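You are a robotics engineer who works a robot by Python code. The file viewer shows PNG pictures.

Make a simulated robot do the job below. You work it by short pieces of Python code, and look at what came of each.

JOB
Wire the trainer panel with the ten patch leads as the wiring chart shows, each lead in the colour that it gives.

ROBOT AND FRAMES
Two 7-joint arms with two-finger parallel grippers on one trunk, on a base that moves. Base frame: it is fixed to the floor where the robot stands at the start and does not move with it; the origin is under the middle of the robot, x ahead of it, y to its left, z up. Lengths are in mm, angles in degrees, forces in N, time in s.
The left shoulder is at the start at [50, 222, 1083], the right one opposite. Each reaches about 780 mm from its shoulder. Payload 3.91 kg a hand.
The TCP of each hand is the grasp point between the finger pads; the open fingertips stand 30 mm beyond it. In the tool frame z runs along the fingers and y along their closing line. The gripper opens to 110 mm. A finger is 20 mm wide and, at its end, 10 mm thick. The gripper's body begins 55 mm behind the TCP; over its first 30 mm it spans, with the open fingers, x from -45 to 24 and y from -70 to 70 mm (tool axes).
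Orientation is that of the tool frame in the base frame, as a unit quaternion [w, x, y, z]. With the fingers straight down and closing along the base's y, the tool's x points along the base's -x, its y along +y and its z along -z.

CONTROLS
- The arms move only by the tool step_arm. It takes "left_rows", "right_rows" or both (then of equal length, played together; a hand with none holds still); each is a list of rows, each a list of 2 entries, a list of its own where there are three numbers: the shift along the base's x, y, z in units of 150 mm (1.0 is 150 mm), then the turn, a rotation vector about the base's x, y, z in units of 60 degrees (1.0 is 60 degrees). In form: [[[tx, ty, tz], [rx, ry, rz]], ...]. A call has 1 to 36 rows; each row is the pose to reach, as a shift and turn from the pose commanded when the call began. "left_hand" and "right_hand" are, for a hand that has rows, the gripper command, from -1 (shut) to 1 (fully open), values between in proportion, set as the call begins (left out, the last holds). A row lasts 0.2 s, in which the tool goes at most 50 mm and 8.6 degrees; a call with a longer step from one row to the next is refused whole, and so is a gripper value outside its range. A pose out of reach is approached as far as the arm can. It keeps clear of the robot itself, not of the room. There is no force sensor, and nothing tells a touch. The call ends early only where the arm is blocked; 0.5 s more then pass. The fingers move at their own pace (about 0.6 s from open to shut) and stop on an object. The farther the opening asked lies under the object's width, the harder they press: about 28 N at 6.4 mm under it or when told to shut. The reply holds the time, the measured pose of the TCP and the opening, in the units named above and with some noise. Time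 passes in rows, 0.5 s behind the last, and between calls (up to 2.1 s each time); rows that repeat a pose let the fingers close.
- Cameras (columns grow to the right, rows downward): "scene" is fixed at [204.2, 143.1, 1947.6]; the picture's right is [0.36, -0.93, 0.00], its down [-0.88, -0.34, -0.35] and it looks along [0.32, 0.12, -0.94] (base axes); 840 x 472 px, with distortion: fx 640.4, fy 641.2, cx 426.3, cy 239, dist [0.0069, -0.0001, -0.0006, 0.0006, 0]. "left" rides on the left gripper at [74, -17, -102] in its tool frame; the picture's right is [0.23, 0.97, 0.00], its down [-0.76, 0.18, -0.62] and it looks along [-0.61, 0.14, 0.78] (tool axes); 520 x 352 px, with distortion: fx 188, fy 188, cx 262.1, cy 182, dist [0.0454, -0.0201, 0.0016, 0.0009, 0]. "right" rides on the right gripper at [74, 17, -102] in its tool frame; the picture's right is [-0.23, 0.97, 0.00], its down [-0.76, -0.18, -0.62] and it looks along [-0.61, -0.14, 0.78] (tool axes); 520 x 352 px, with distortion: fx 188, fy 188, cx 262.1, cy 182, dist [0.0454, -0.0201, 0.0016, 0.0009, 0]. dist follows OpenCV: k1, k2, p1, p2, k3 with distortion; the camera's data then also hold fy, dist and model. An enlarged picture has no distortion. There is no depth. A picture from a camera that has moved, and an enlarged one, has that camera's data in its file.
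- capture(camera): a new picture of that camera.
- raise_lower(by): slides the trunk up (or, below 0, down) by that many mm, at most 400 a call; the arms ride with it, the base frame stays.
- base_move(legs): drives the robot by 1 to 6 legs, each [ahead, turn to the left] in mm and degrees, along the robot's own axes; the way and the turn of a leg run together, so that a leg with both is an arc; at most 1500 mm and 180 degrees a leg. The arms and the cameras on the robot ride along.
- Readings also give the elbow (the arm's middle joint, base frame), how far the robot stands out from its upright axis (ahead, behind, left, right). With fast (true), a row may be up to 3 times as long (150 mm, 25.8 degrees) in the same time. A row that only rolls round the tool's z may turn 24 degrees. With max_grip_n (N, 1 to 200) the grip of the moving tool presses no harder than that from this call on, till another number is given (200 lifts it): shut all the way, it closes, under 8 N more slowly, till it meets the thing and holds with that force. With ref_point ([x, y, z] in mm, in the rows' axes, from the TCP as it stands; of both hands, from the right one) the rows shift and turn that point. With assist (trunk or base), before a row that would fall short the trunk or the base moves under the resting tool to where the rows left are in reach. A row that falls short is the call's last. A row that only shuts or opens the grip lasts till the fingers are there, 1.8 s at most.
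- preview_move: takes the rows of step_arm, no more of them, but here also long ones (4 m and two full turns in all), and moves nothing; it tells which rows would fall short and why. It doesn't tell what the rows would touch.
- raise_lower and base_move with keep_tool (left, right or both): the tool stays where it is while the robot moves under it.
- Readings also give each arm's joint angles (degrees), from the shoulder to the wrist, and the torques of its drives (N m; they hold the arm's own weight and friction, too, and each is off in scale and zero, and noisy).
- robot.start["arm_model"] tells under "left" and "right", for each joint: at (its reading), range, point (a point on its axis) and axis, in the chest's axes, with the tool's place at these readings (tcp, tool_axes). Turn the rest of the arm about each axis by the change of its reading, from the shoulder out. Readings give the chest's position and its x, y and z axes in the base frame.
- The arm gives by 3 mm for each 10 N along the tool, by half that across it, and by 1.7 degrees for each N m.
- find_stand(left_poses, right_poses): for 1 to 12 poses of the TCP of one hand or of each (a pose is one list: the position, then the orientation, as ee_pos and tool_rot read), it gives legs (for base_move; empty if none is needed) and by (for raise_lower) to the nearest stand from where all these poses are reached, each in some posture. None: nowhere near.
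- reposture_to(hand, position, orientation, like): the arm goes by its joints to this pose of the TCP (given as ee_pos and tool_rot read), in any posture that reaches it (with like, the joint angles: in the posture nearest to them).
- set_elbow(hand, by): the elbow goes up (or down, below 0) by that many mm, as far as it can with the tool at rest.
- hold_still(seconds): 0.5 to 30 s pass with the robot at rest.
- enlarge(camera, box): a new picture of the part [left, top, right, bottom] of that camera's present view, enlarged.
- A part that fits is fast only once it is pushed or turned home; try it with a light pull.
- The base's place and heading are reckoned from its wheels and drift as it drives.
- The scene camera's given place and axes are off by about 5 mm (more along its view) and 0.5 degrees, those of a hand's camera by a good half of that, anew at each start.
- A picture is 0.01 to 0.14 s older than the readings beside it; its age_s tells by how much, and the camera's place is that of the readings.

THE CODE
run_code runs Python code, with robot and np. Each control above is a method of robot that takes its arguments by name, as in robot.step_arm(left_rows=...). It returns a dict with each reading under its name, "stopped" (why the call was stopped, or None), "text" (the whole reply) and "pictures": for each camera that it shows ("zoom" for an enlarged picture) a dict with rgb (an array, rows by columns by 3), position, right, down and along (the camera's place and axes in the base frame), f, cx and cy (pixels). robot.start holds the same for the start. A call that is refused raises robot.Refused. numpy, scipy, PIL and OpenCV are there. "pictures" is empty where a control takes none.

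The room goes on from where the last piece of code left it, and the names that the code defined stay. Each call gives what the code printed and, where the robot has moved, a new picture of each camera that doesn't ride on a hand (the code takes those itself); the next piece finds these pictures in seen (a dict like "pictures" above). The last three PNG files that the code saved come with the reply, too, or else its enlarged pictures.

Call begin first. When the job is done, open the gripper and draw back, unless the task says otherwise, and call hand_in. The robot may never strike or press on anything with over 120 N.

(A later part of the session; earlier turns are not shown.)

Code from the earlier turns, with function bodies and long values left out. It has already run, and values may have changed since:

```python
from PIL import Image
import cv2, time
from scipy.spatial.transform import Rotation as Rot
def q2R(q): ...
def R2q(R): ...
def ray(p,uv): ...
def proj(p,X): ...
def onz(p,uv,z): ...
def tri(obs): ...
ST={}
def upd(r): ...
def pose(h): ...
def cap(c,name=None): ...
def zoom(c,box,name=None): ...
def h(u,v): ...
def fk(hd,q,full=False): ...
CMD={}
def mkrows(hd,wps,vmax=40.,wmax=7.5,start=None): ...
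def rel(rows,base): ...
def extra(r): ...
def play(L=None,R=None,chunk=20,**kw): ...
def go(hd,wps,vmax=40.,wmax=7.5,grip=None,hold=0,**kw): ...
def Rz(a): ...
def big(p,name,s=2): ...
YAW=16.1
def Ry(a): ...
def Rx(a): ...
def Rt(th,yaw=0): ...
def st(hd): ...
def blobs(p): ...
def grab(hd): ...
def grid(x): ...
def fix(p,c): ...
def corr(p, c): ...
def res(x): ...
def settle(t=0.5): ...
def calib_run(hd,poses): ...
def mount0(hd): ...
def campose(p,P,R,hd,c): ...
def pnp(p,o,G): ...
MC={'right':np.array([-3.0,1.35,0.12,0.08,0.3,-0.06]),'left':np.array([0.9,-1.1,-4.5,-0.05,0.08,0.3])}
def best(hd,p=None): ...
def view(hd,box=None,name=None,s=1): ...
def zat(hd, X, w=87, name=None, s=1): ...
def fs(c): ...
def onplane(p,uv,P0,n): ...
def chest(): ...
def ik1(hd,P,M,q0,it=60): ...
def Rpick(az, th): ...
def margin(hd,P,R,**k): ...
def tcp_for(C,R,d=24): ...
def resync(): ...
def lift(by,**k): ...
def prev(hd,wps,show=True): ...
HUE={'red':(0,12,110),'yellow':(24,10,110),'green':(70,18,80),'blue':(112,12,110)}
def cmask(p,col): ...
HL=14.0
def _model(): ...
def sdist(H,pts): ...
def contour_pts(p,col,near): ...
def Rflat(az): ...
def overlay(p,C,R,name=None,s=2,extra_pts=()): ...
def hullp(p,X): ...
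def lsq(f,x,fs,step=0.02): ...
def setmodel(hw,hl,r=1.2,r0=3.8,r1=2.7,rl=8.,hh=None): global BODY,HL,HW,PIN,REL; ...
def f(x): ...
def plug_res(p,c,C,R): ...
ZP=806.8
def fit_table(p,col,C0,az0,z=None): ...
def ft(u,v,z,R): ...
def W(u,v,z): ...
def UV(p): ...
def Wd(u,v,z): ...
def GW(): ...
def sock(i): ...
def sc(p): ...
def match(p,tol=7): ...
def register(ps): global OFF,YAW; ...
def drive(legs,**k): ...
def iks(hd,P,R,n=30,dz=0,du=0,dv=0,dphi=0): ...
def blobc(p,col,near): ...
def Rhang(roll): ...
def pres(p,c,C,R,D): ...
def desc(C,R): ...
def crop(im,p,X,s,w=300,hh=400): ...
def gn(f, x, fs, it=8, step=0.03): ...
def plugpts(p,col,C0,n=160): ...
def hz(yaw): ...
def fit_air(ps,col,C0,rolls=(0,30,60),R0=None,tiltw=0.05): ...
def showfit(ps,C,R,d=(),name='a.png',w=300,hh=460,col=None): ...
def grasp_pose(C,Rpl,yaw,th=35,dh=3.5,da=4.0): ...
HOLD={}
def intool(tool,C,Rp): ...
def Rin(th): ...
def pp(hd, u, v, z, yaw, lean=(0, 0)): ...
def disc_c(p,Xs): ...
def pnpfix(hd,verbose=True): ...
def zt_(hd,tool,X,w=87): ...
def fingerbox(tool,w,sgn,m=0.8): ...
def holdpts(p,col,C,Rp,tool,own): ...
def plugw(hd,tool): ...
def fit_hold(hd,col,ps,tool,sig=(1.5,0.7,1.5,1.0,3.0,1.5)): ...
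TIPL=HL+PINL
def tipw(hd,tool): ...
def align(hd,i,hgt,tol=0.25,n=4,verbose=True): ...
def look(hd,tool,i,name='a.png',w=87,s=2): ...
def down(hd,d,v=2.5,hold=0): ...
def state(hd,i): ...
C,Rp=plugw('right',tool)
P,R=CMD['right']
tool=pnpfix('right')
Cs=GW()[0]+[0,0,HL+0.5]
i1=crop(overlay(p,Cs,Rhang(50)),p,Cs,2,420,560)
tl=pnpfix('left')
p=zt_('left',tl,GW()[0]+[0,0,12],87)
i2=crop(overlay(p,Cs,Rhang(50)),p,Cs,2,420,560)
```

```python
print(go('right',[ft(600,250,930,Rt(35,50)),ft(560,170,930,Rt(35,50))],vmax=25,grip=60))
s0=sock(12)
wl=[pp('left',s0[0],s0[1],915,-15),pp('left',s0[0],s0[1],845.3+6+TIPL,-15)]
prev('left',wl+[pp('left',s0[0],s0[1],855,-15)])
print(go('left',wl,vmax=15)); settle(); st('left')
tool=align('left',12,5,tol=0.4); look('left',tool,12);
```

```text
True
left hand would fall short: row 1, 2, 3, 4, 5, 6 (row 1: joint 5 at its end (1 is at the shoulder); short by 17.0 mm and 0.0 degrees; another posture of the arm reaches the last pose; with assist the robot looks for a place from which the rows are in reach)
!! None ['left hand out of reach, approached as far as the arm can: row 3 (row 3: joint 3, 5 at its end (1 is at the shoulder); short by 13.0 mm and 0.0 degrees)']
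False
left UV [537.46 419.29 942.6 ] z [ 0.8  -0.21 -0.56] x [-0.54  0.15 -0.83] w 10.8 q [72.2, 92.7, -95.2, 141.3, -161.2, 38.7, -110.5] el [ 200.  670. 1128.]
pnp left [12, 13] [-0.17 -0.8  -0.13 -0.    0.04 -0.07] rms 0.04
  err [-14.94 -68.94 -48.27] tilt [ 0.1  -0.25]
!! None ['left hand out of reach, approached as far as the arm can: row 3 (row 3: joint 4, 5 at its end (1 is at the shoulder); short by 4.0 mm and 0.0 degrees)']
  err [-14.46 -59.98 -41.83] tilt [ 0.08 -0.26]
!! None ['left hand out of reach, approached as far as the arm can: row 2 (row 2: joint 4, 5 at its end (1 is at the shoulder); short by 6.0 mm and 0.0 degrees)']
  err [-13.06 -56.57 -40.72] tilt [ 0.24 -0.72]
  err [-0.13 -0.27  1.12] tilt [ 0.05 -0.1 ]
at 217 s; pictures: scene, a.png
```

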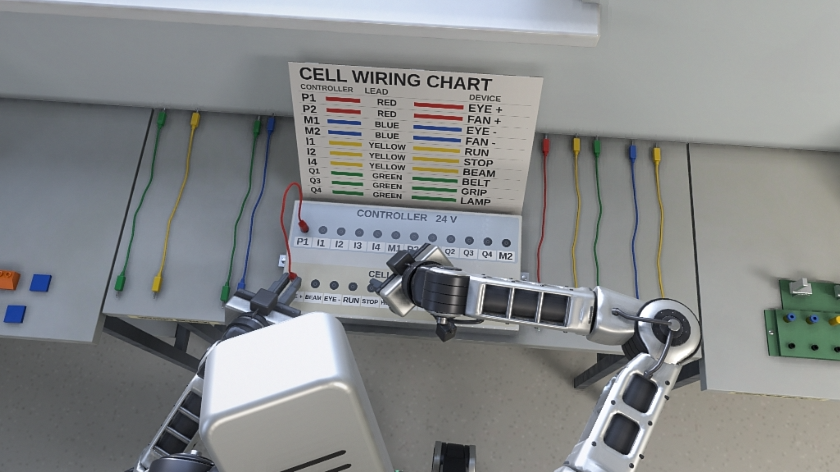

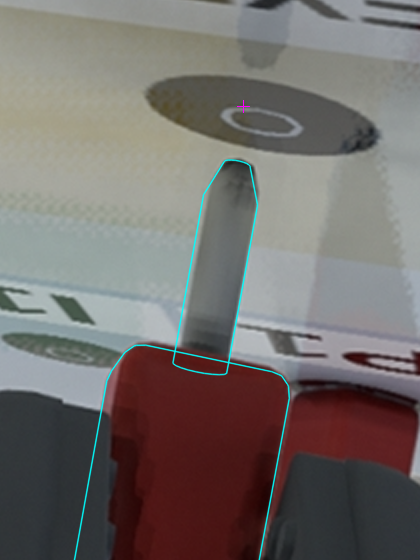

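```python
st('left')
PPM=5.0; HP=17.0
_g=np.arange(-HP,HP+1e-6,1/PPM); _PU,_PV=np.meshgrid(_g,_g)
_k=np.arange(-10,10+1e-6,1/PPM); _kx,_ky=np.meshgrid(_k,_k); _kr=np.hypot(_kx,_ky)+1e-9
def mkk(rad):
    w=np.exp(-0.5*((_kr-rad)/0.3)**2); w/=w.sum(); return (w*_kx/_kr).astype(np.float32),(w*_ky/_kr).astype(np.float32)
KX,KY=mkk(8.0)
def fproj(p,X):
    X=X-p['position']; z=X@p['along']; x=(X@p['right'])/z; y=(X@p['down'])/z; d=p.get('dist',None)
    if d is not None:
        r2=x*x+y*y; k=1+d[0]*r2+d[1]*r2*r2; x,y=x*k+2*d[2]*x*y+d[3]*(r2+2*x*x),y*k+d[2]*(r2+2*y*y)+2*d[3]*x*y
    return x*p['f']+p['cx'],y*p.get('fy',p['f'])+p['cy']
def find_socks(p,ids=range(24),thr=0.55,rng_=6.0):
    g=cv2.cvtColor(p['rgb'],cv2.COLOR_RGB2GRAY).astype(np.float32); Gw=GW(); out=[]; Hh,Wd_=g.shape
    for i in ids:
        d=Gw[i]-p['position']; D=np.linalg.norm(d)
        if d@p['along']<0.45*D: continue
        u,v=fproj(p,Gw[i][None]); u,v=u[0],v[0]; rp=8*p['f']/D
        if not(rp*0.7<u<Wd_-rp*0.7 and rp*0.4<v<Hh-rp*0.4) or rp*(-d[2]/D)<2.2: continue
        X=Gw[i]+np.stack([_PU,_PV,0*_PU],-1); U_,V_=fproj(p,X)
        pa=cv2.GaussianBlur(cv2.remap(g,U_.astype(np.float32),V_.astype(np.float32),cv2.INTER_CUBIC,borderMode=cv2.BORDER_REPLICATE),(0,0),1.0)
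        gx=cv2.Sobel(pa,cv2.CV_32F,1,0)/8*PPM; gy=cv2.Sobel(pa,cv2.CV_32F,0,1)/8*PPM; m=np.hypot(gx,gy)
        sc0=cv2.filter2D(gx/(m+3),-1,KX)+cv2.filter2D(gy/(m+3),-1,KY)
        sc1=cv2.filter2D(gx,-1,KX)+cv2.filter2D(gy,-1,KY)
        s_=np.where((np.hypot(_PU,_PV)<rng_),sc0,-1); j,k=np.unravel_index(s_.argmax(),s_.shape)
        if s_[j,k]<thr: continue
        w=sc1[j-4:j+5,k-4:k+5]; jj,kk=np.unravel_index(w.argmax(),w.shape); j+=jj-4; k+=kk-4
        dj=0.5*(sc1[j-1,k]-sc1[j+1,k])/(sc1[j-1,k]-2*sc1[j,k]+sc1[j+1,k]-1e-9); dk=0.5*(sc1[j,k-1]-sc1[j,k+1])/(sc1[j,k-1]-2*sc1[j,k]+sc1[j,k+1]-1e-9)
        Xs=Gw[i]+[_g[k]+np.clip(dk,-1,1)/PPM,_g[j]+np.clip(dj,-1,1)/PPM,0]
        out.append((i,proj(p,Xs)[0],float(s_.max())))
    return out
def pnpfix(hd,verbose=True,at=None):
    ps=[view(hd)]
    if at is not None: ps+=[zat(hd,at,w=200),zat(hd,at,w=90)]
    P,R=ps[0]['tool']; Gw=GW(); x=np.zeros(6)
    def tl(x): return P+x[:3],Rot.from_rotvec(np.radians(x[3:]))*R
    for it in range(2):
        ob=[find_socks(campose(p,*tl(x),hd,MC[hd]),rng_=6 if it==0 else 3) for p in ps]
        if not any(ob):
            print('pnp',hd,'no sockets'); return P,R
        def f(x):
            t=tl(x)
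            return np.concatenate([((proj(campose(p,*t,hd,MC[hd]),Gw[[i for i,b,s_ in o]])-np.array([b for i,b,s_ in o]))*(188/p['f'])**0.6).ravel() for p,o in zip(ps,ob) if o]),np.r_[x[:3]*0.15/0.9,x[3:]*0.15/0.25]
        x,cost,inl=gn(f,x,(1.0,0.25))
    if verbose: print('pnp',hd,[[i for i,b,s_ in o] for o in ob],x,'rms',round(float(np.sqrt(np.mean(f(x)[0]**2))),2))
    return tl(x)
t=time.time(); tool=pnpfix('left',at=GW()[12]); print(time.time()-t)
T,a=tipw('left',tool); print(Rz(-YAW).apply(T-GW()[12])); i1=look('left',tool,12,None)
tr=pnpfix('right',at=GW()[12]); C,Rp=plugw('left',tool); p=zt_('right',tr,C,87)
i2=crop(overlay(p,C,Rp,extra_pts=[GW()[12]]),p,GW()[12]+[0,0,12],2,420,560)
Image.fromarray(np.hstack([i1,i2])).save('a.png')
```

```text
left UV [521.43 350.45 891.8 ] z [ 0.8  -0.22 -0.56] x [-0.54  0.15 -0.83] w 10.8 q [-15.7, 33.0, -5.6, 142.6, -163.6, 63.0, -161.4] el [146. 534. 885.]
pnp left [[12, 13], [0, 2, 12, 13, 14], [0, 2, 12, 13]] [ 0.08 -1.29 -0.45  0.02 -0.01 -0.22] rms 0.19
4.039141654968262
[-0.16 -1.08  3.44]
pnp right [[2, 3, 4, 5, 6, 7, 8, 9, 12, 13, 14, 15, 16, 17, 18, 19], [0, 1, 2, 12, 13, 14, 15, 16, 17], [12, 13, 14]] [-0.72  0.34 -0.05 -0.07 -0.07 -0.2 ] rms 0.22
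at 217 s; pictures: a.png
```

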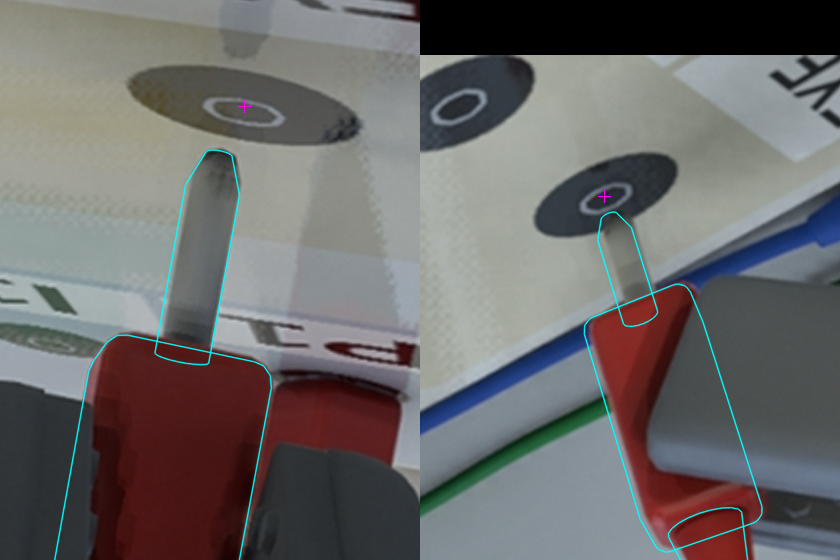

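```python
class Stop(Exception): pass
def must(ok):
    if not ok: raise Stop('move fell short')
def align(hd,i,hgt,tol=0.45,n=4,verbose=True):
    for k in range(n):
        tool=pnpfix(hd,verbose and k==0,at=GW()[i]); T,a=tipw(hd,tool); e=GW()[i]+[0,0,hgt]-T
        rv=np.cross(a,[0,0,-1.])
        if verbose: print('  err',Rz(-YAW).apply(e),'tilt',np.degrees(rv[:2]))
        if np.linalg.norm(e)>12: raise Stop('too far')
        if (np.linalg.norm(e[:2])<tol and abs(e[2])<1.5) or k==n-1: break
        P,R=CMD[hd]; dR=Rot.from_rotvec(rv if np.degrees(np.linalg.norm(rv))>0.7 else rv*0)
        must(go(hd,[(P+e+(dR.apply(P-T)-(P-T)),dR*R)],vmax=5)); settle(0.5)
    return tool
def state(hd,i,at=True):
    tool=pnpfix(hd,False,at=GW()[i] if at else None); T,a=tipw(hd,tool); e=Rz(-YAW).apply(T-GW()[i])
    print('tip-sock',e,'tool-cmd',Rz(-YAW).apply(tool[0]-CMD[hd][0])); return tool,e
P,R=CMD['left']; prev('left',[(P+[0,1,-10],R),(P+[0,1,-23],R)])
tool=align('left',12,3)
must(down('left',7)); settle(); tool,e=state('left',12); look('left',tool,12);
```

```text
every row is in reach
pnp left [[12, 13], [0, 2, 12, 13, 14], [0, 2, 12, 13]] [ 0.08 -1.28 -0.45  0.01 -0.01 -0.22] rms 0.18
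  err [ 0.16  1.08 -0.44] tilt [ 0.03 -0.1 ]
  err [ 0.49 -0.   -0.47] tilt [ 0.03 -0.13]
  err [-0.21 -0.19 -0.6 ] tilt [-0.03 -0.1 ]
tip-sock [ 0.28 -0.09 -3.14] tool-cmd [-0.99 -1.22 -0.06]
at 220 s; pictures: scene, a.png
```

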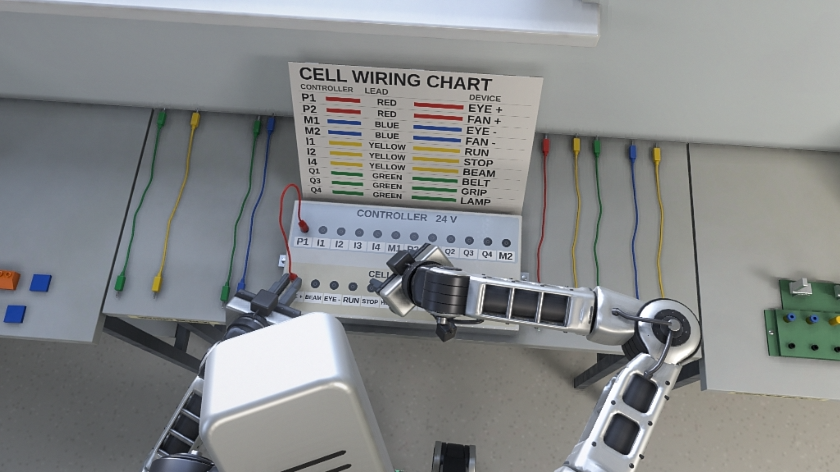

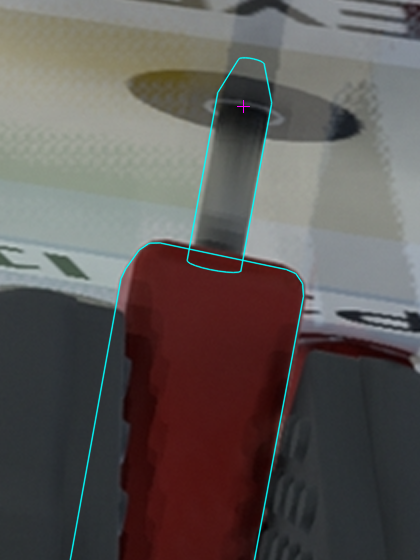

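```python
must(down('left',7)); settle(); tool,e=state('left',12); i0=look('left',tool,12,None)
must(down('left',6.5)); settle(); tool,e=state('left',12); i1=look('left',tool,12,None)
C,Rp=plugw('left',tool); p=zt_('right',tr,C,87)
i2=crop(overlay(p,C,Rp,extra_pts=[GW()[12]]),p,GW()[12]+[0,0,12],2,420,560)
Image.fromarray(np.hstack([i0,i1,i2])).save('a.png')
```

```text
tip-sock [ 0.15 -0.08 -8.26] tool-cmd [-1.25 -1.14  1.73]
pnp left no sockets
tip-sock [  0.59   0.41 -15.09] tool-cmd [-0.85 -0.74  1.39]
at 223 s; pictures: scene, a.png
```

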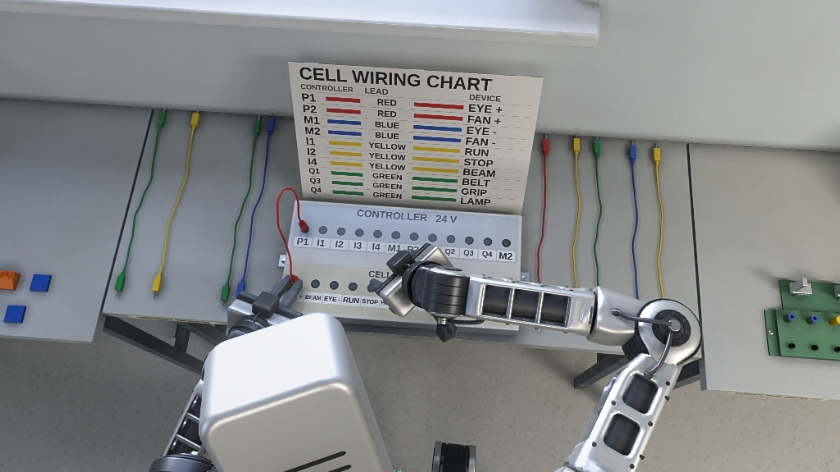

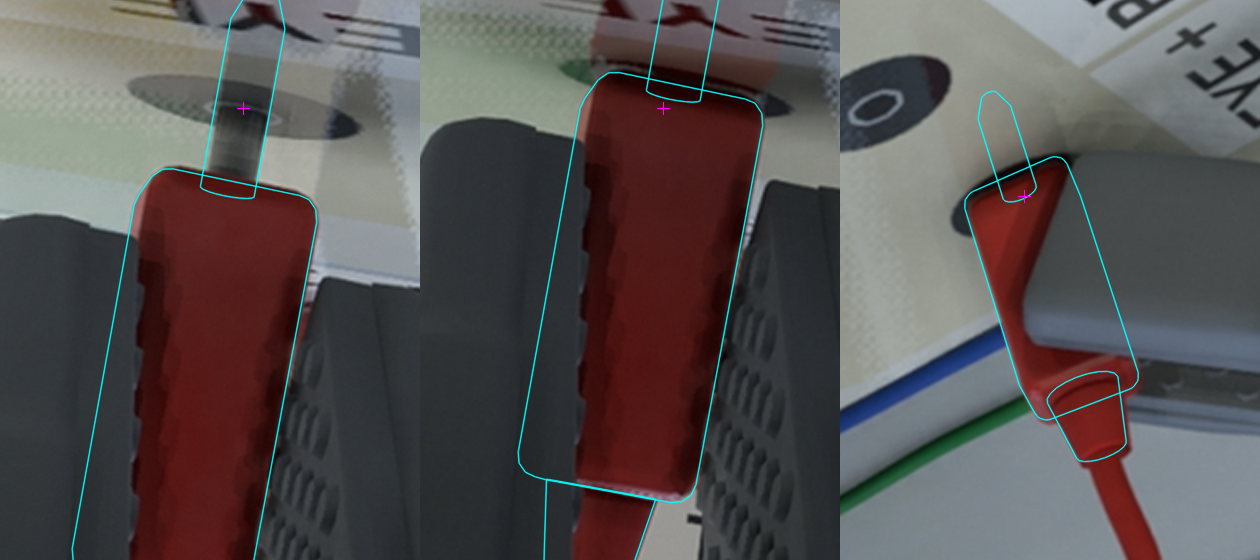

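```python
def depth(obs,tobs,hd,i,col,ret=False):
    # depth of the held plug's pin in socket i, as the other camera sees it
    tool=best(hd); C,Rp=plugw(hd,tool); p=zt_(obs,tobs,C,87); C0=np.r_[GW()[i][:2],C[2]]
    c=holdpts(p,col,C0,Rp,tool,False); D=np.linalg.norm(C0-p['position'])
    x,cost,inl=gn(lambda x:(pres(p,c,C0+x[:3],Rot.from_rotvec(np.radians(x[3:]))*Rp,D),np.r_[x[:2]*3,x[2]*0.05,x[3:]*0.3]),np.zeros(6),(1.0,0.3))
    d=GW()[i][2]-(C0[2]+x[2]-TIPL); print('depth %.2f'%d,'n',len(c),'inl %.2f'%inl); return d
depth('right',tr,'left',12,'red')
must(down('left',2.5)); settle(); depth('right',tr,'left',12,'red'); print(pose('left')[0]-CMD['left'][0])
must(down('left',-6.5)); settle(); depth('right',tr,'left',12,'red'); print(pose('left')[0]-CMD['left'][0])
must(down('left',4.5)); settle(); depth('right',tr,'left',12,'red'); print(pose('left')[0]-CMD['left'][0])
must(down('left',-2.5))
P,R=CMD['left']; go('left',[(P,R)],grip=20,hold=2)
prev('left',[(P-R.apply([0,0,30]),R),ft(520,420,900,Rt(45,-15)),ft(540,470,900,Rt(10,0)),ft(540,470,860,Rt(-35,0))]);
```

```text
depth 14.01 n 92 inl 1.00
depth 14.06 n 97 inl 1.00
[-0.77 -1.56  4.45]
depth 14.14 n 98 inl 1.00
[-0.07 -1.36 -1.55]
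depth 14.06 n 94 inl 1.00
[-0.47 -1.46  2.65]
left hand would fall short: row 1, 2, 3, 4 (row 1: joint 4, 5 at its end (1 is at the shoulder); short by 11.0 mm and 0.0 degrees; another posture of the arm reaches the last pose; with assist the robot looks for a place from which the rows are in reach)
at 227 s; pictures: scene, 410_zoom.png, 413_zoom.png, 416_zoom.png
```

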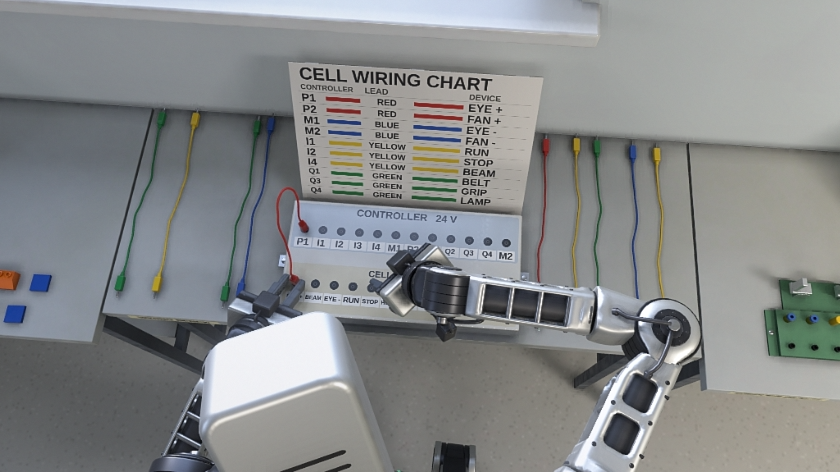

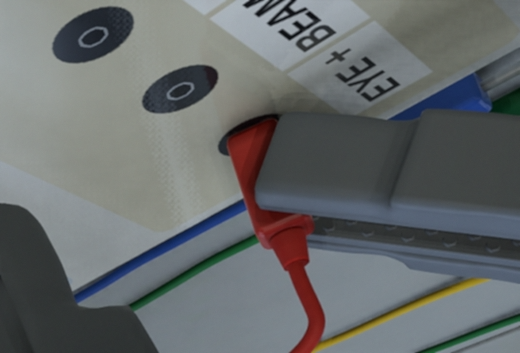

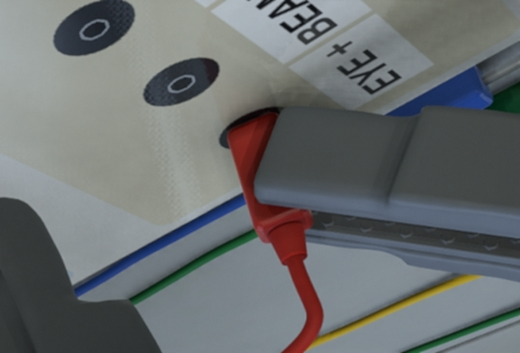

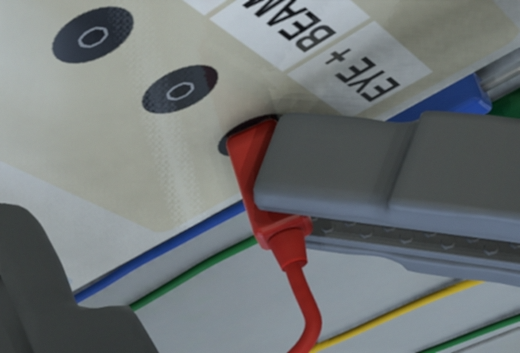

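```python
P,R=CMD['left']; go('left',[(P,R)],grip=44,hold=2)
drive([[-50,0]])
st('left'); st('right')
P,R=CMD['left']; prev('left',[(P+Wd(0,60,30),R),ft(480,560,1000,Rt(35,0))])
p=view('right',name='a.png',s=2)
```

```text
base [  83.42  149.34 1131.3 ] -1.3457938688073376
left UV [473.2  351.64 872.6 ] z [ 0.8  -0.22 -0.56] x [-0.54  0.15 -0.83] w 44.2 q [-18.5, 26.1, -3.3, 139.9, -163.5, 60.1, -169.6] el [ 78. 502. 873.]
right UV [499.74 158.42 954.7 ] z [ 0.37  0.44 -0.82] x [-0.53 -0.63 -0.57] w 59.9 q [85.5, 29.7, -89.5, 117.8, -116.9, 63.0, -137.8] el [ 394. -210. 1111.]
every row is in reach
at 231 s; pictures: scene, a.png
```

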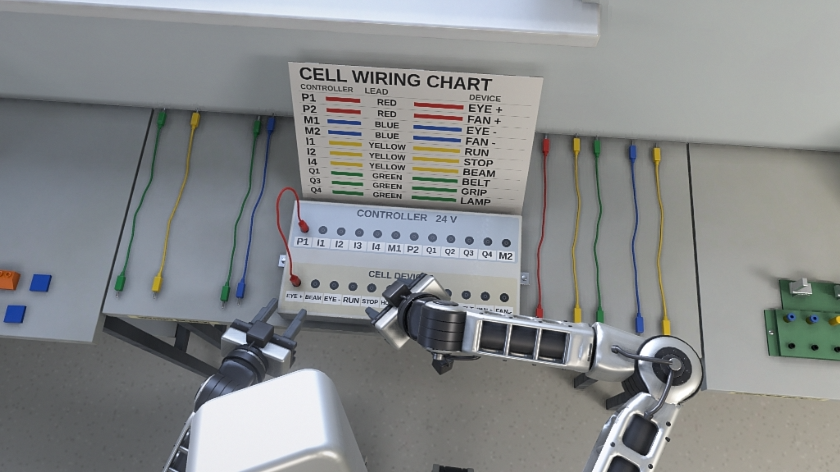

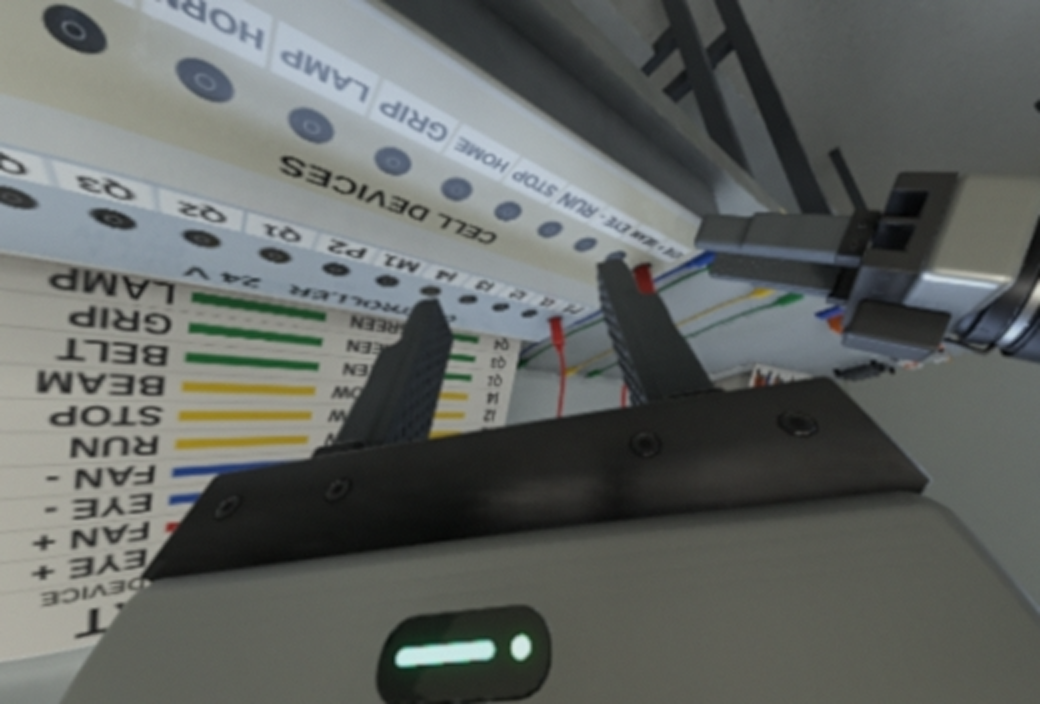

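```python
def safe(hd,wps,**k):
    r=prev(hd,wps,False)
    if 'every row is in reach' not in r['text']: print(r['text']); raise Stop('preview')
    must(go(hd,wps,**k))
P,R=CMD['left']; safe('left',[(P+Wd(-5,70,30),R),ft(440,600,1060,Rt(35,0))],vmax=25)
safe('right',[ft(470,0,1000,Rt(35,30)),ft(440,-300,1060,Rt(35,0))],vmax=30)
st('left'); st('right')
def repost(hd,P,R,like):
    r=upd(robot.reposture_to(hand=hd,position=[float(x) for x in P],orientation=R2q(R),like=[float(x) for x in like]))
    if r['stopped'] or extra(r): print(r['stopped'],extra(r))
    resync(); st(hd)
for hd in('left','right'):
    P,R=CMD[hd]; o=[t for t in iks(hd,P,R,n=40) if t[1][5]<0]; print(hd); [print('  ',t) for t in o[:5]]
```

```text
left UV [ 422.62  601.24 1082.5 ] z [ 0.58 -0.   -0.82] x [-0.82 -0.   -0.58] w 44.2 q [-31.1, 67.8, 70.8, 124.6, -96.3, 97.5, -165.2] el [ 103.  653. 1050.]
right UV [ 421.48 -300.02 1085.1 ] z [ 0.57  0.01 -0.82] x [-0.82 -0.   -0.57] w 59.9 q [92.8, 107.4, -68.6, 123.8, -86.5, 76.7, -163.5] el [  49. -363. 1135.]
left
   (19.2369624416732, array([ 86., 113., -64., 125.,  96., -74.,  15.]), array([  46.,  654., 1147.]))
   (19.23358118619595, array([ 137.,  111., -101.,  125.,   86.,  -93.,   16.]), array([  90.,  658., 1067.]))
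   (19.233401375163922, array([112., 110., -82., 125.,  90., -84.,  16.]), array([  67.,  659., 1103.]))
   (19.23107325128153, array([ 88., 113., -65., 125.,  95., -75.,  15.]), array([  47.,  655., 1145.]))
   (19.230144488104713, array([ 144.,  111., -106.,  125.,   85.,  -96.,   15.]), array([  98.,  657., 1057.]))
right
   (20.513312237746064, array([ 61., 114., -46., 123., 101., -63.,  15.]), array([  32., -347., 1198.]))
   (20.512468911195867, array([ 93., 107., -69., 123.,  93., -77.,  17.]), array([  51., -361., 1136.]))
   (20.512414111281032, array([ 99., 106., -74., 123.,  92., -79.,  17.]), array([  55., -362., 1127.]))
   (20.512405911790253, array([111., 106., -84., 123.,  90., -82.,  17.]), array([  63., -363., 1112.]))
   (20.512022698120532, array([115., 106., -87., 123.,  90., -83.,  17.]), array([  65., -363., 1107.]))
at 238 s; pictures: scene
```

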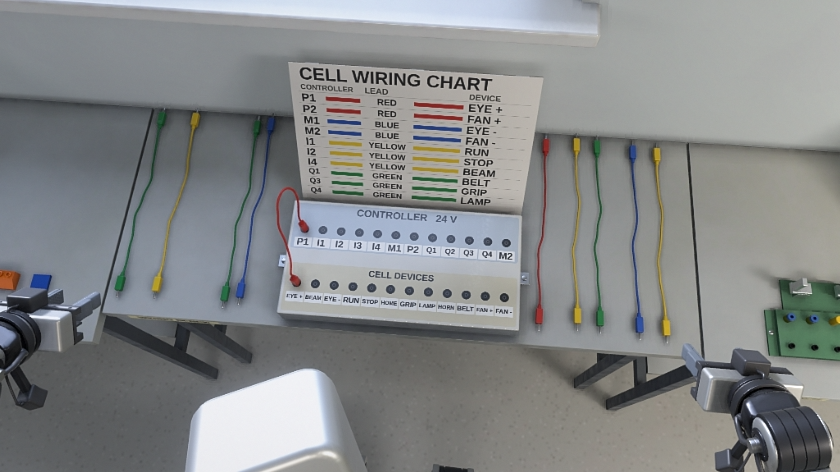

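```python
repost('left',*CMD['left'],[80,110,-60,125,96,-72,15])
repost('right',*CMD['right'],[80,110,-60,123,96,-72,16])
drive([[100,0]])
print(ST['trunk travel left (down, up)'])
```

```text
left UV [ 423.24  599.4  1085.1 ] z [ 0.57  0.   -0.82] x [-0.82  0.01 -0.57] w 44.2 q [78.2, 115.4, -59.1, 124.9, 97.4, -69.5, 14.4] el [  39.  649. 1170.]
right UV [ 420.24 -298.53 1086.8 ] z [ 0.57  0.01 -0.82] x [-0.82  0.   -0.57] w 59.9 q [75.5, 109.8, -54.9, 123.3, 97.2, -71.2, 15.8] el [  42. -357. 1162.]
base [ 184.07  147.42 1128.9 ] -1.4457938688073373
[-372.0, 111.0]
at 253 s; pictures: scene
```

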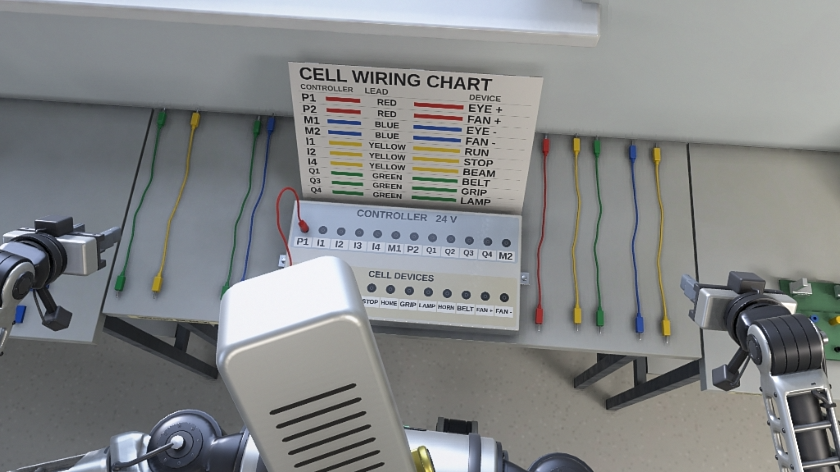

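```python
HUE.update({'yellow':(24,11,95),'green':(70,18,75),'blue':(112,12,105)})
def fit_table(p,col,C0,az0,z=None):
    z=ZP if z is None else z
    cc,c=plugpts(p,col,C0); C1=UV(onz(p,cc,z+2)); D=np.linalg.norm(C0-p['position'])
    x,cost,inl=gn(lambda x:(pres(p,c,W(x[0],x[1],x[3]),Rflat(x[2]),D),np.array([(x[3]-z)*1.5])),[C1[0],C1[1],az0,z],(1.5,0.5,0.25))
    return W(x[0],x[1],x[3]),x[2],inl
PK={}
def prepick(hd,col,u,v,th,az=180,op=34):
    C=W(u,v,807.8); Rp=Rpick(az,th); gp=C-Rp.apply([0,0,30])
    safe(hd,[ft(u+20,v,960,Rt(0,az-180)),(gp+[0,0,60],Rp),(gp+[0,0,25],Rp)],grip=op,vmax=30); settle(0.7)
    p=zat(hd,C,w=120); C1,az,e=fit_table(p,col,C,az); print(UV(C1),az,e); st(hd)
    im=overlay(p,C1,Rflat(az),s=1); Image.fromarray(im).save('a.png'); PK.update(hd=hd,col=col,C=C1,az=az,th=th)
def pick():
    hd,C1,az,th,col=PK['hd'],PK['C'],PK['az'],PK['th'],PK['col']
    zf=800.7+1.4+10*np.cos(np.radians(th)); Rp=Rpick(az,th); a=Rflat(az).apply([0,0,1])
    gp=np.r_[C1[:2],zf]-0.7*a-Rp.apply([0,0,30])
    safe(hd,[(gp+[0,0,14],Rp),(gp,Rp)],vmax=7); settle()
    p=zat(hd,C1,w=110); C2,az2,e=fit_table(p,col,C1,az); c,_=intool(p['tool'],C2,Rflat(az2)); print('before closing',c,az2-az,e)
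    go(hd,[(gp,Rp)],grip=0,hold=3); w=ST[hd+'_gripper_width']; print('width',w)
    if not 9<w<13: raise Stop('grip')
    HOLD[hd]=(np.array([c[0],0.5,c[2]]),Rin(th))
    safe(hd,[(gp+[0,0,30],Rp)],vmax=10); settle()
    q=view(hd); C,R=plugw(hd,q['tool']); q=zat(hd,C,w=110); C,R=plugw(hd,q['tool'])
    Image.fromarray(np.hstack([overlay(p,C2,Rflat(az2),s=1)[:,110:410],overlay(q,C,R,s=1)[:,110:410]])).save('a.png')
prepick('left','yellow',535,611,55)
```

```text
[533.26 611.5  806.85] 180.74786708951243 0.9526627218934911
left UV [551.84 611.95 858.6 ] z [-0.57 -0.   -0.82] x [-0.82 -0.    0.57] w 33.8 q [69.6, 65.3, -83.3, 70.9, 90.4, -110.8, 7.4] el [ 382.  624. 1087.]
at 257 s; pictures: scene, a.png
```

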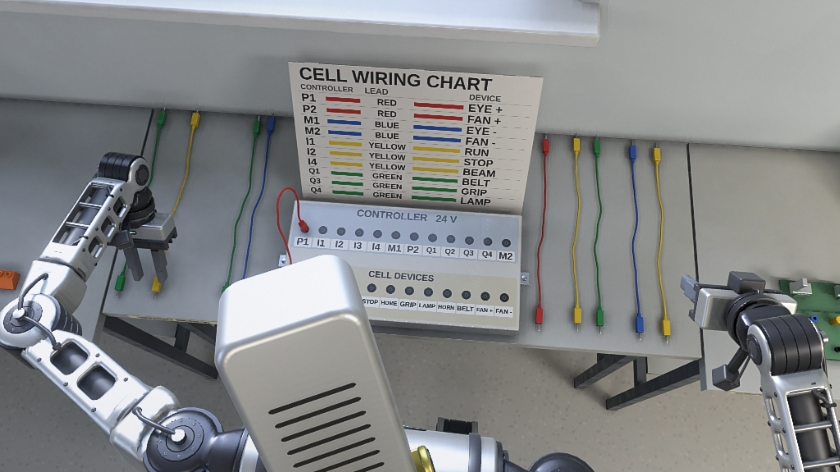

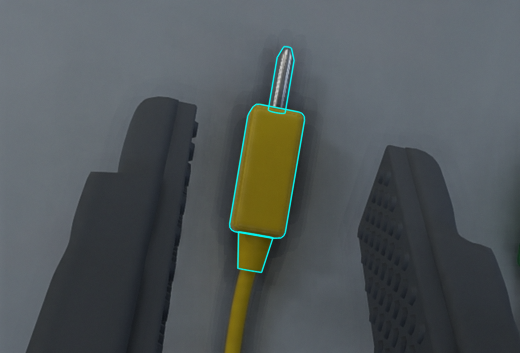

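```python
pick()
v=UV(PK['C'])[1]
safe('left',[ft(570,v,900,Rt(-15)),ft(620,v,980,Rt(20))],vmax=20,wmax=6)
safe('left',[ft(640,v,1070,Rt(40)),ft(640,v-20,1220,Rt(55))],vmax=14,wmax=5)
drive([[-65,0]]); st('left')
```

```text
before closing [-0.59  0.34 31.28] 0.2257139494899718 0.8698224852071006
width 10.8
base [ 120.25  149.01 1133.1 ] -1.3457938688073376
left UV [ 551.94  593.   1237.2 ] z [ 0.82  0.   -0.57] x [-0.57 -0.   -0.82] w 10.8 q [90.0, 89.1, -44.8, 107.1, 85.3, -81.3, 19.0] el [ 202.  669. 1147.]
at 273 s; pictures: scene, a.png
```

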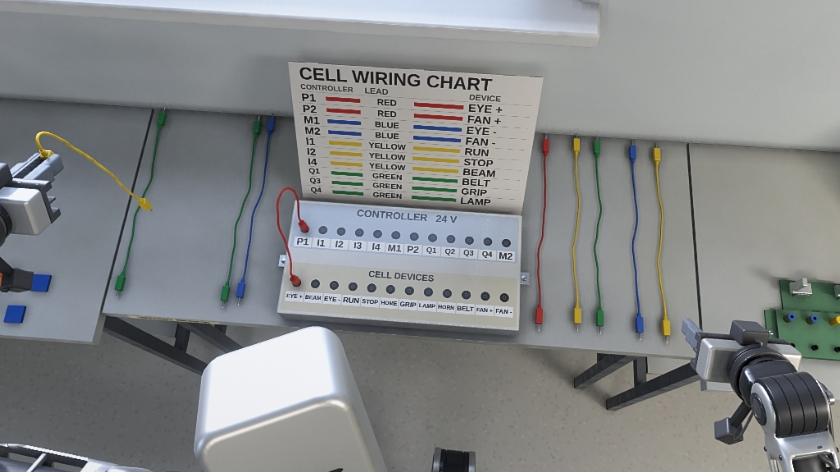

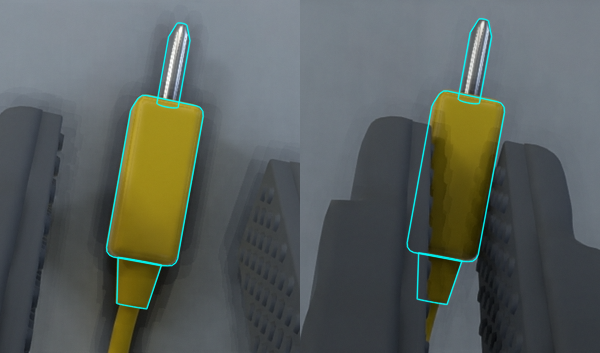

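```python
def reg(hd,wps):
    ps=[]
    for w in wps: safe(hd,[w],vmax=30); settle(); ps.append(view(hd))
    register(ps)
safe('right',[ft(540,-100,1000,Rt(30,20))],grip=60)
reg('right',[ft(580,60,930,Rt(15,20)),ft(570,100,930,Rt(30,45))])
safe('left',[ft(590,540,1335,Rt(55,-25)),ft(585,200,1335,Rt(55,-40)),ft(565,200,1210,Rt(55,-40))],vmax=16,wmax=3); st('left')
def dangle_guess(hd):
    P,R=CMD[hd]; F=P+R.apply([0,0,30]); z=R.apply([0,0,1]); z[2]=0; return F+40*z/np.linalg.norm(z)-[0,0,270]
def facing(hd,C,yaw,th=35,dist=45,op=60):
    R=Rt(th,yaw); safe(hd,[(C-dist*hz(yaw)-R.apply([0,0,30]),R)],vmax=25,wmax=6,grip=op)
DG={}
def measure_dangle(hd,col,C,R0=None,wait=4,w=120):
    settle(wait); p0=zat(hd,C,w=w); c0=plugpts(p0,col,C)[0]; settle(0.55)
    pz=zat(hd,C,w=w); ps_=sc(zat('scene',C,w=140)); c1=plugpts(pz,col,C)[0]
    print('swing mm',np.linalg.norm(c1-c0)*np.linalg.norm(C-pz['position'])/pz['f'])
    Cp,Rpl,cost,d=fit_air([pz,ps_],col,C,**({} if R0 is None else dict(rolls=(0,),R0=R0))); print(desc(Cp,Rpl),cost,d)
    showfit([pz,ps_],Cp,Rpl,d,col=col); DG.update(hd=hd,col=col,C=Cp,R=Rpl)
Ce=dangle_guess('left'); facing('right',Ce,62); st('right')
measure_dangle('right','yellow',Ce)
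```

```text
register [19, 16] [0.33 1.7  0.2 ] 0.46 OFF [0.47 1.08 0.  ] YAW 16.15
left UV [ 546.4   217.52 1229.9 ] z [ 0.63 -0.53 -0.57] x [-0.44  0.37 -0.82] w 10.8 q [95.3, 41.8, -50.0, 119.8, 79.6, -83.6, 39.7] el [ 410.  551. 1168.]
right UV [566.98 119.63 964.2 ] z [ 0.27  0.51 -0.82] x [-0.38 -0.72 -0.57] w 59.9 q [69.1, 33.8, -67.6, 110.3, 72.6, -70.6, 7.7] el [ 403. -231. 1049.]
swing mm 0.05554013918510208
C [603.54 183.9  941.99] axis [-0.    0.04 -1.  ] roll 61.6 (0.45, 0.81) [ 0.7  -0.55 -1.14]
at 293 s; pictures: scene, a.png
```

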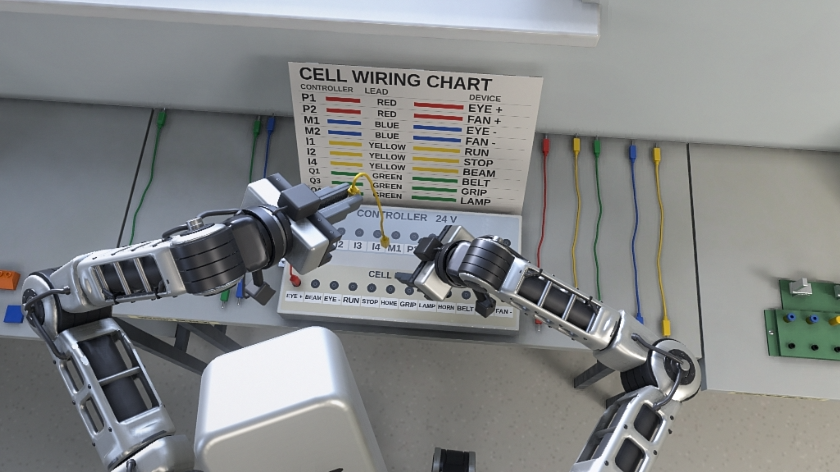

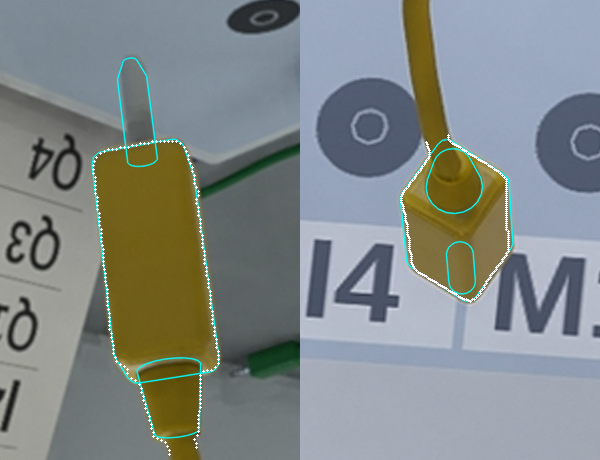

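```python
def grab_dangle(yaw,th=35,dh=3.5,da=3.0):
    hd,col=DG['hd'],DG['col']; Pg,Rg,hh=grasp_pose(DG['C'],DG['R'],yaw,th,dh,da)
    safe(hd,[(Pg-22*hh,Rg)],vmax=10,grip=36); settle(1)
    pz=zat(hd,DG['C'],w=110); ps_=sc(zat('scene',DG['C'],w=140))
    ps=[pz,ps_] if plugpts(ps_,col,DG['C'])[0] is not None else [pz]
    Cp,Rpl,cost,d=fit_air(ps,col,DG['C'],rolls=(0,),R0=DG['R']); print(desc(Cp,Rpl),cost,d)
    if np.linalg.norm(Cp-DG['C'])>4: showfit(ps,Cp,Rpl,d,col=col); raise Stop('plug moved')
    Pg,Rg,hh=grasp_pose(Cp,Rpl,yaw,th,dh,da)
    safe(hd,[(Pg,Rg)],vmax=8); settle(0.5)
    go(hd,[(Pg,Rg)],grip=0,hold=3); w=ST[hd+'_gripper_width']; print('width',w)
    c=intool((Pg,Rg),Cp,Rpl)[0]; HOLD[hd]=(c+[0,0.6,0.8],Rin(th))
    if not 9<w<13: raise Stop('grip')
def mutual(col,hands=('right','left')):
    settle(1); TL={}
    for hd in('left','right'): TL[hd]=pnpfix(hd,at=plugw(hd,best(hd))[0]-[0,0,35])
    ims=[]
    for hd in hands:
        ot='left' if hd=='right' else 'right'
        C,Rp=plugw(hd,TL[hd]); ps=[zt_(hd,TL[hd],C+[0,0,-3],110),zt_(ot,TL[ot],C,87)]
        HOLD[hd],im=fit_hold(hd,col,ps,TL[hd]); ims.append(im); print('   ',HOLD[hd][0])
    Image.fromarray(np.hstack(ims)).save('a.png')
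grab_dangle(62)
safe('left',[pp('left',570,215,1100,-38)],vmax=20)
safe('right',[pp('right',615,95,910,55)],vmax=15)
safe('left',[pp('left',585,190,910,-35)],vmax=20); st('left'); st('right')
mutual('yellow')
```

```text
C [601.39 181.32 942.2 ] axis [-0.    0.03 -1.  ] roll 60.7 (0.83, 0.75) [ 0.63  0.48 -0.77]
width 10.9
left UV [563.99 205.66 928.3 ] z [ 0.67 -0.47 -0.58] x [-0.47  0.33 -0.82] w 10.8 q [52.5, 47.2, -70.7, 129.2, 24.7, -58.7, 51.3] el [ 356.  573. 1007.]
right UV [607.91  83.73 931.4 ] z [ 0.33  0.47 -0.82] x [-0.47 -0.67 -0.57] w 10.9 q [66.6, 36.8, -68.7, 104.4, 69.8, -66.2, 6.2] el [ 391. -241. 1041.]
pnp left [[0, 1, 2, 3, 4, 14, 15, 16, 17, 18, 19, 20], [3, 4, 5, 6, 7, 8, 9, 10, 17, 18], [5, 6, 7]] [-0.35  0.81  0.32  0.17  0.06  0.02] rms 0.2
pnp right [[4, 5, 6, 7, 8, 9, 10, 11, 15, 16, 17, 18, 19], [0, 1, 2, 3, 4, 5, 6, 7, 8, 9, 18], [4, 5, 6, 7]] [ 0.18  1.02  0.51 -0.2   0.3   0.15] rms 0.23
hold right n [71, 79] dx [ 0.11  0.32 -0.95  0.48  1.3   0.41] inl 1.0
    [ 1.26  0.92 25.39]
hold left n [92, 225] dx [-0.57 -0.03  0.91 -0.3   0.47 -0.24] inl 0.93
    [-1.16  0.47 32.19]
at 305 s; pictures: scene, a.png
```

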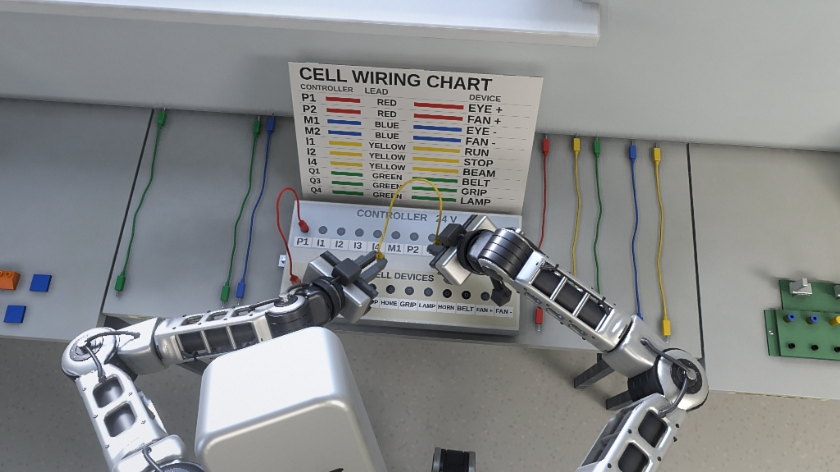

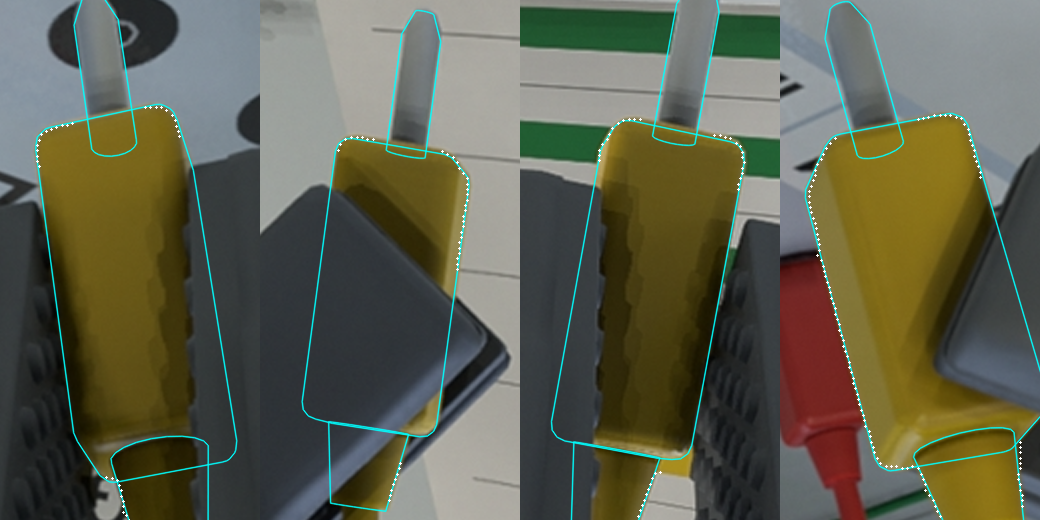

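```python
def over(hd,i,yaw,via=(),zc=905):
    s0=sock(i); w=list(via)+[pp(hd,s0[0],s0[1],zc,yaw),pp(hd,s0[0],s0[1],845.3+6+TIPL,yaw)]
    r=prev(hd,w+[pp(hd,s0[0],s0[1],853,yaw)],False)
    if 'every row is in reach' not in r['text']: print(r['text']); raise Stop('preview')
    must(go(hd,w,vmax=15,wmax=5)); settle(); st(hd)
    tool=align(hd,i,3.5); look(hd,tool,i); return tool
safe('left',[pp('left',505,250,915,-45)],vmax=15)
tool=over('right',1,70)
```

```text
right UV [647.16 296.93 900.1 ] z [ 0.2   0.56 -0.81] x [-0.27 -0.76 -0.59] w 10.9 q [69.6, -3.7, -72.7, 60.6, 71.4, -59.8, -14.0] el [ 444.  -44. 1033.]
pnp right [[0, 1, 2, 3, 12, 13], [0, 1, 2], [0, 1, 2]] [ 0.21  1.1  -0.45 -0.22  0.17 -0.03] rms 0.23
  err [-0.21 -0.77 -2.11] tilt [ 0.19 -0.11]
  err [ 0.68  0.41 -0.05] tilt [ 0.14 -0.11]
  err [ 0.07 -0.22  0.56] tilt [ 0.12 -0.11]
at 313 s; pictures: scene, a.png
```

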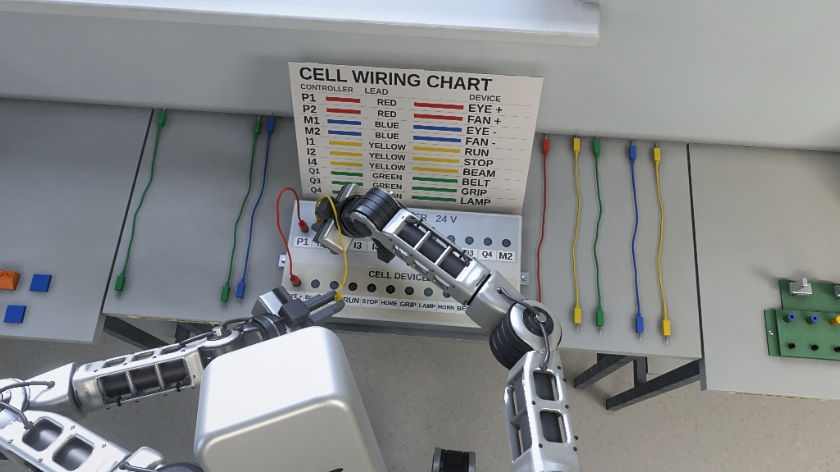

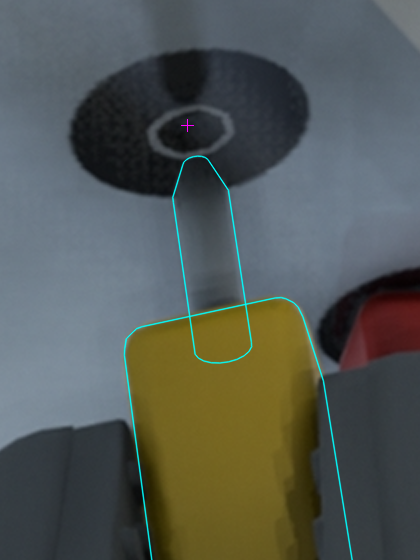

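```python
def slip(hd,col,tool):
    C,Rp=plugw(hd,tool); p=zt_(hd,tool,C,100); c=holdpts(p,col,C,Rp,tool,True); D=np.linalg.norm(C-p['position'])
    c=c[(c-proj(p,C)[0])@(proj(p,C+Rp.apply([0,0,5]))[0]-proj(p,C)[0])>0]
    if len(c)<8: return np.nan
    x,cost,inl=gn(lambda x:(pres(p,c,C+Rp.apply([0,x[0],x[1]]),Rp,D),x*0.1),np.zeros(2),(1.0,0.3)); return x[1]
def insert(hd,i,col):
    tool,e=state(hd,i); off0=tool[0]-CMD[hd][0]; z0=CMD[hd][0][2]-e[2]; s0=slip(hd,col,tool)   # z0: commanded z at which the tip is level with the panel
    def to(d,v=2.5):
        P,R=CMD[hd]; must(go(hd,[(np.r_[P[:2],z0-d],R)],vmax=v)); settle(); tool,e=state(hd,i); s=slip(hd,col,tool)-s0; print('   cmd depth',d,'slip %.2f'%s); return tool,-e[2],s
    tool,d,s=to(4.0); ims=[look(hd,tool,i,None)]
    if d<2.0 or s<-0.8:
        Image.fromarray(ims[0]).save('a.png'); to(-3); raise Stop('did not enter')
    tool,d,s=to(11)
    if d<7 or s<-1.0: look(hd,tool,i); raise Stop('stuck')
    tool,d1,s=to(17); tool,d2,s=to(19); ims.append(look(hd,tool,i,None))
    tool,d3,s=to(12.5); tool,d4,s=to(17.5)
    P,R=CMD[hd]; must(go(hd,[(np.r_[P[:2],z0-14.5],R)],vmax=2.5))
    Image.fromarray(np.hstack(ims)).save('a.png'); print('depths',round(d1,2),round(d2,2),'pull',round(d3,2),'reseat',round(d4,2))
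    return d4
def release(hd,i,back=35,op=18):
    P,R=CMD[hd]; go(hd,[(P,R)],grip=op,hold=2)
    safe(hd,[(P-R.apply([0,0,back]),R)],vmax=8); settle()
d=insert('right',1,'yellow')
```

```text
tip-sock [-0.07  0.22  2.93] tool-cmd [-0.46  0.66 -0.88]
tip-sock [-0.07  0.06 -3.25] tool-cmd [-0.37  0.47 -0.12]
   cmd depth 4.0 slip 0.06
tip-sock [-0.09  0.06 -7.86] tool-cmd [-0.27  0.37  2.24]
   cmd depth 11 slip 0.40
tip-sock [ -0.14   0.09 -13.26] tool-cmd [-0.35  0.49  2.87]
   cmd depth 17 slip 0.29
tip-sock [ -0.1    0.07 -13.58] tool-cmd [-0.42  0.35  4.5 ]
   cmd depth 19 slip 0.41
tip-sock [ -0.15   0.04 -13.46] tool-cmd [-0.23  0.7  -1.75]
   cmd depth 12.5 slip 0.32
tip-sock [ -0.11   0.07 -13.54] tool-cmd [-0.29  0.6   3.13]
   cmd depth 17.5 slip 0.31
depths 13.26 13.58 pull 13.46 reseat 13.54
at 322 s; pictures: scene, a.png
```

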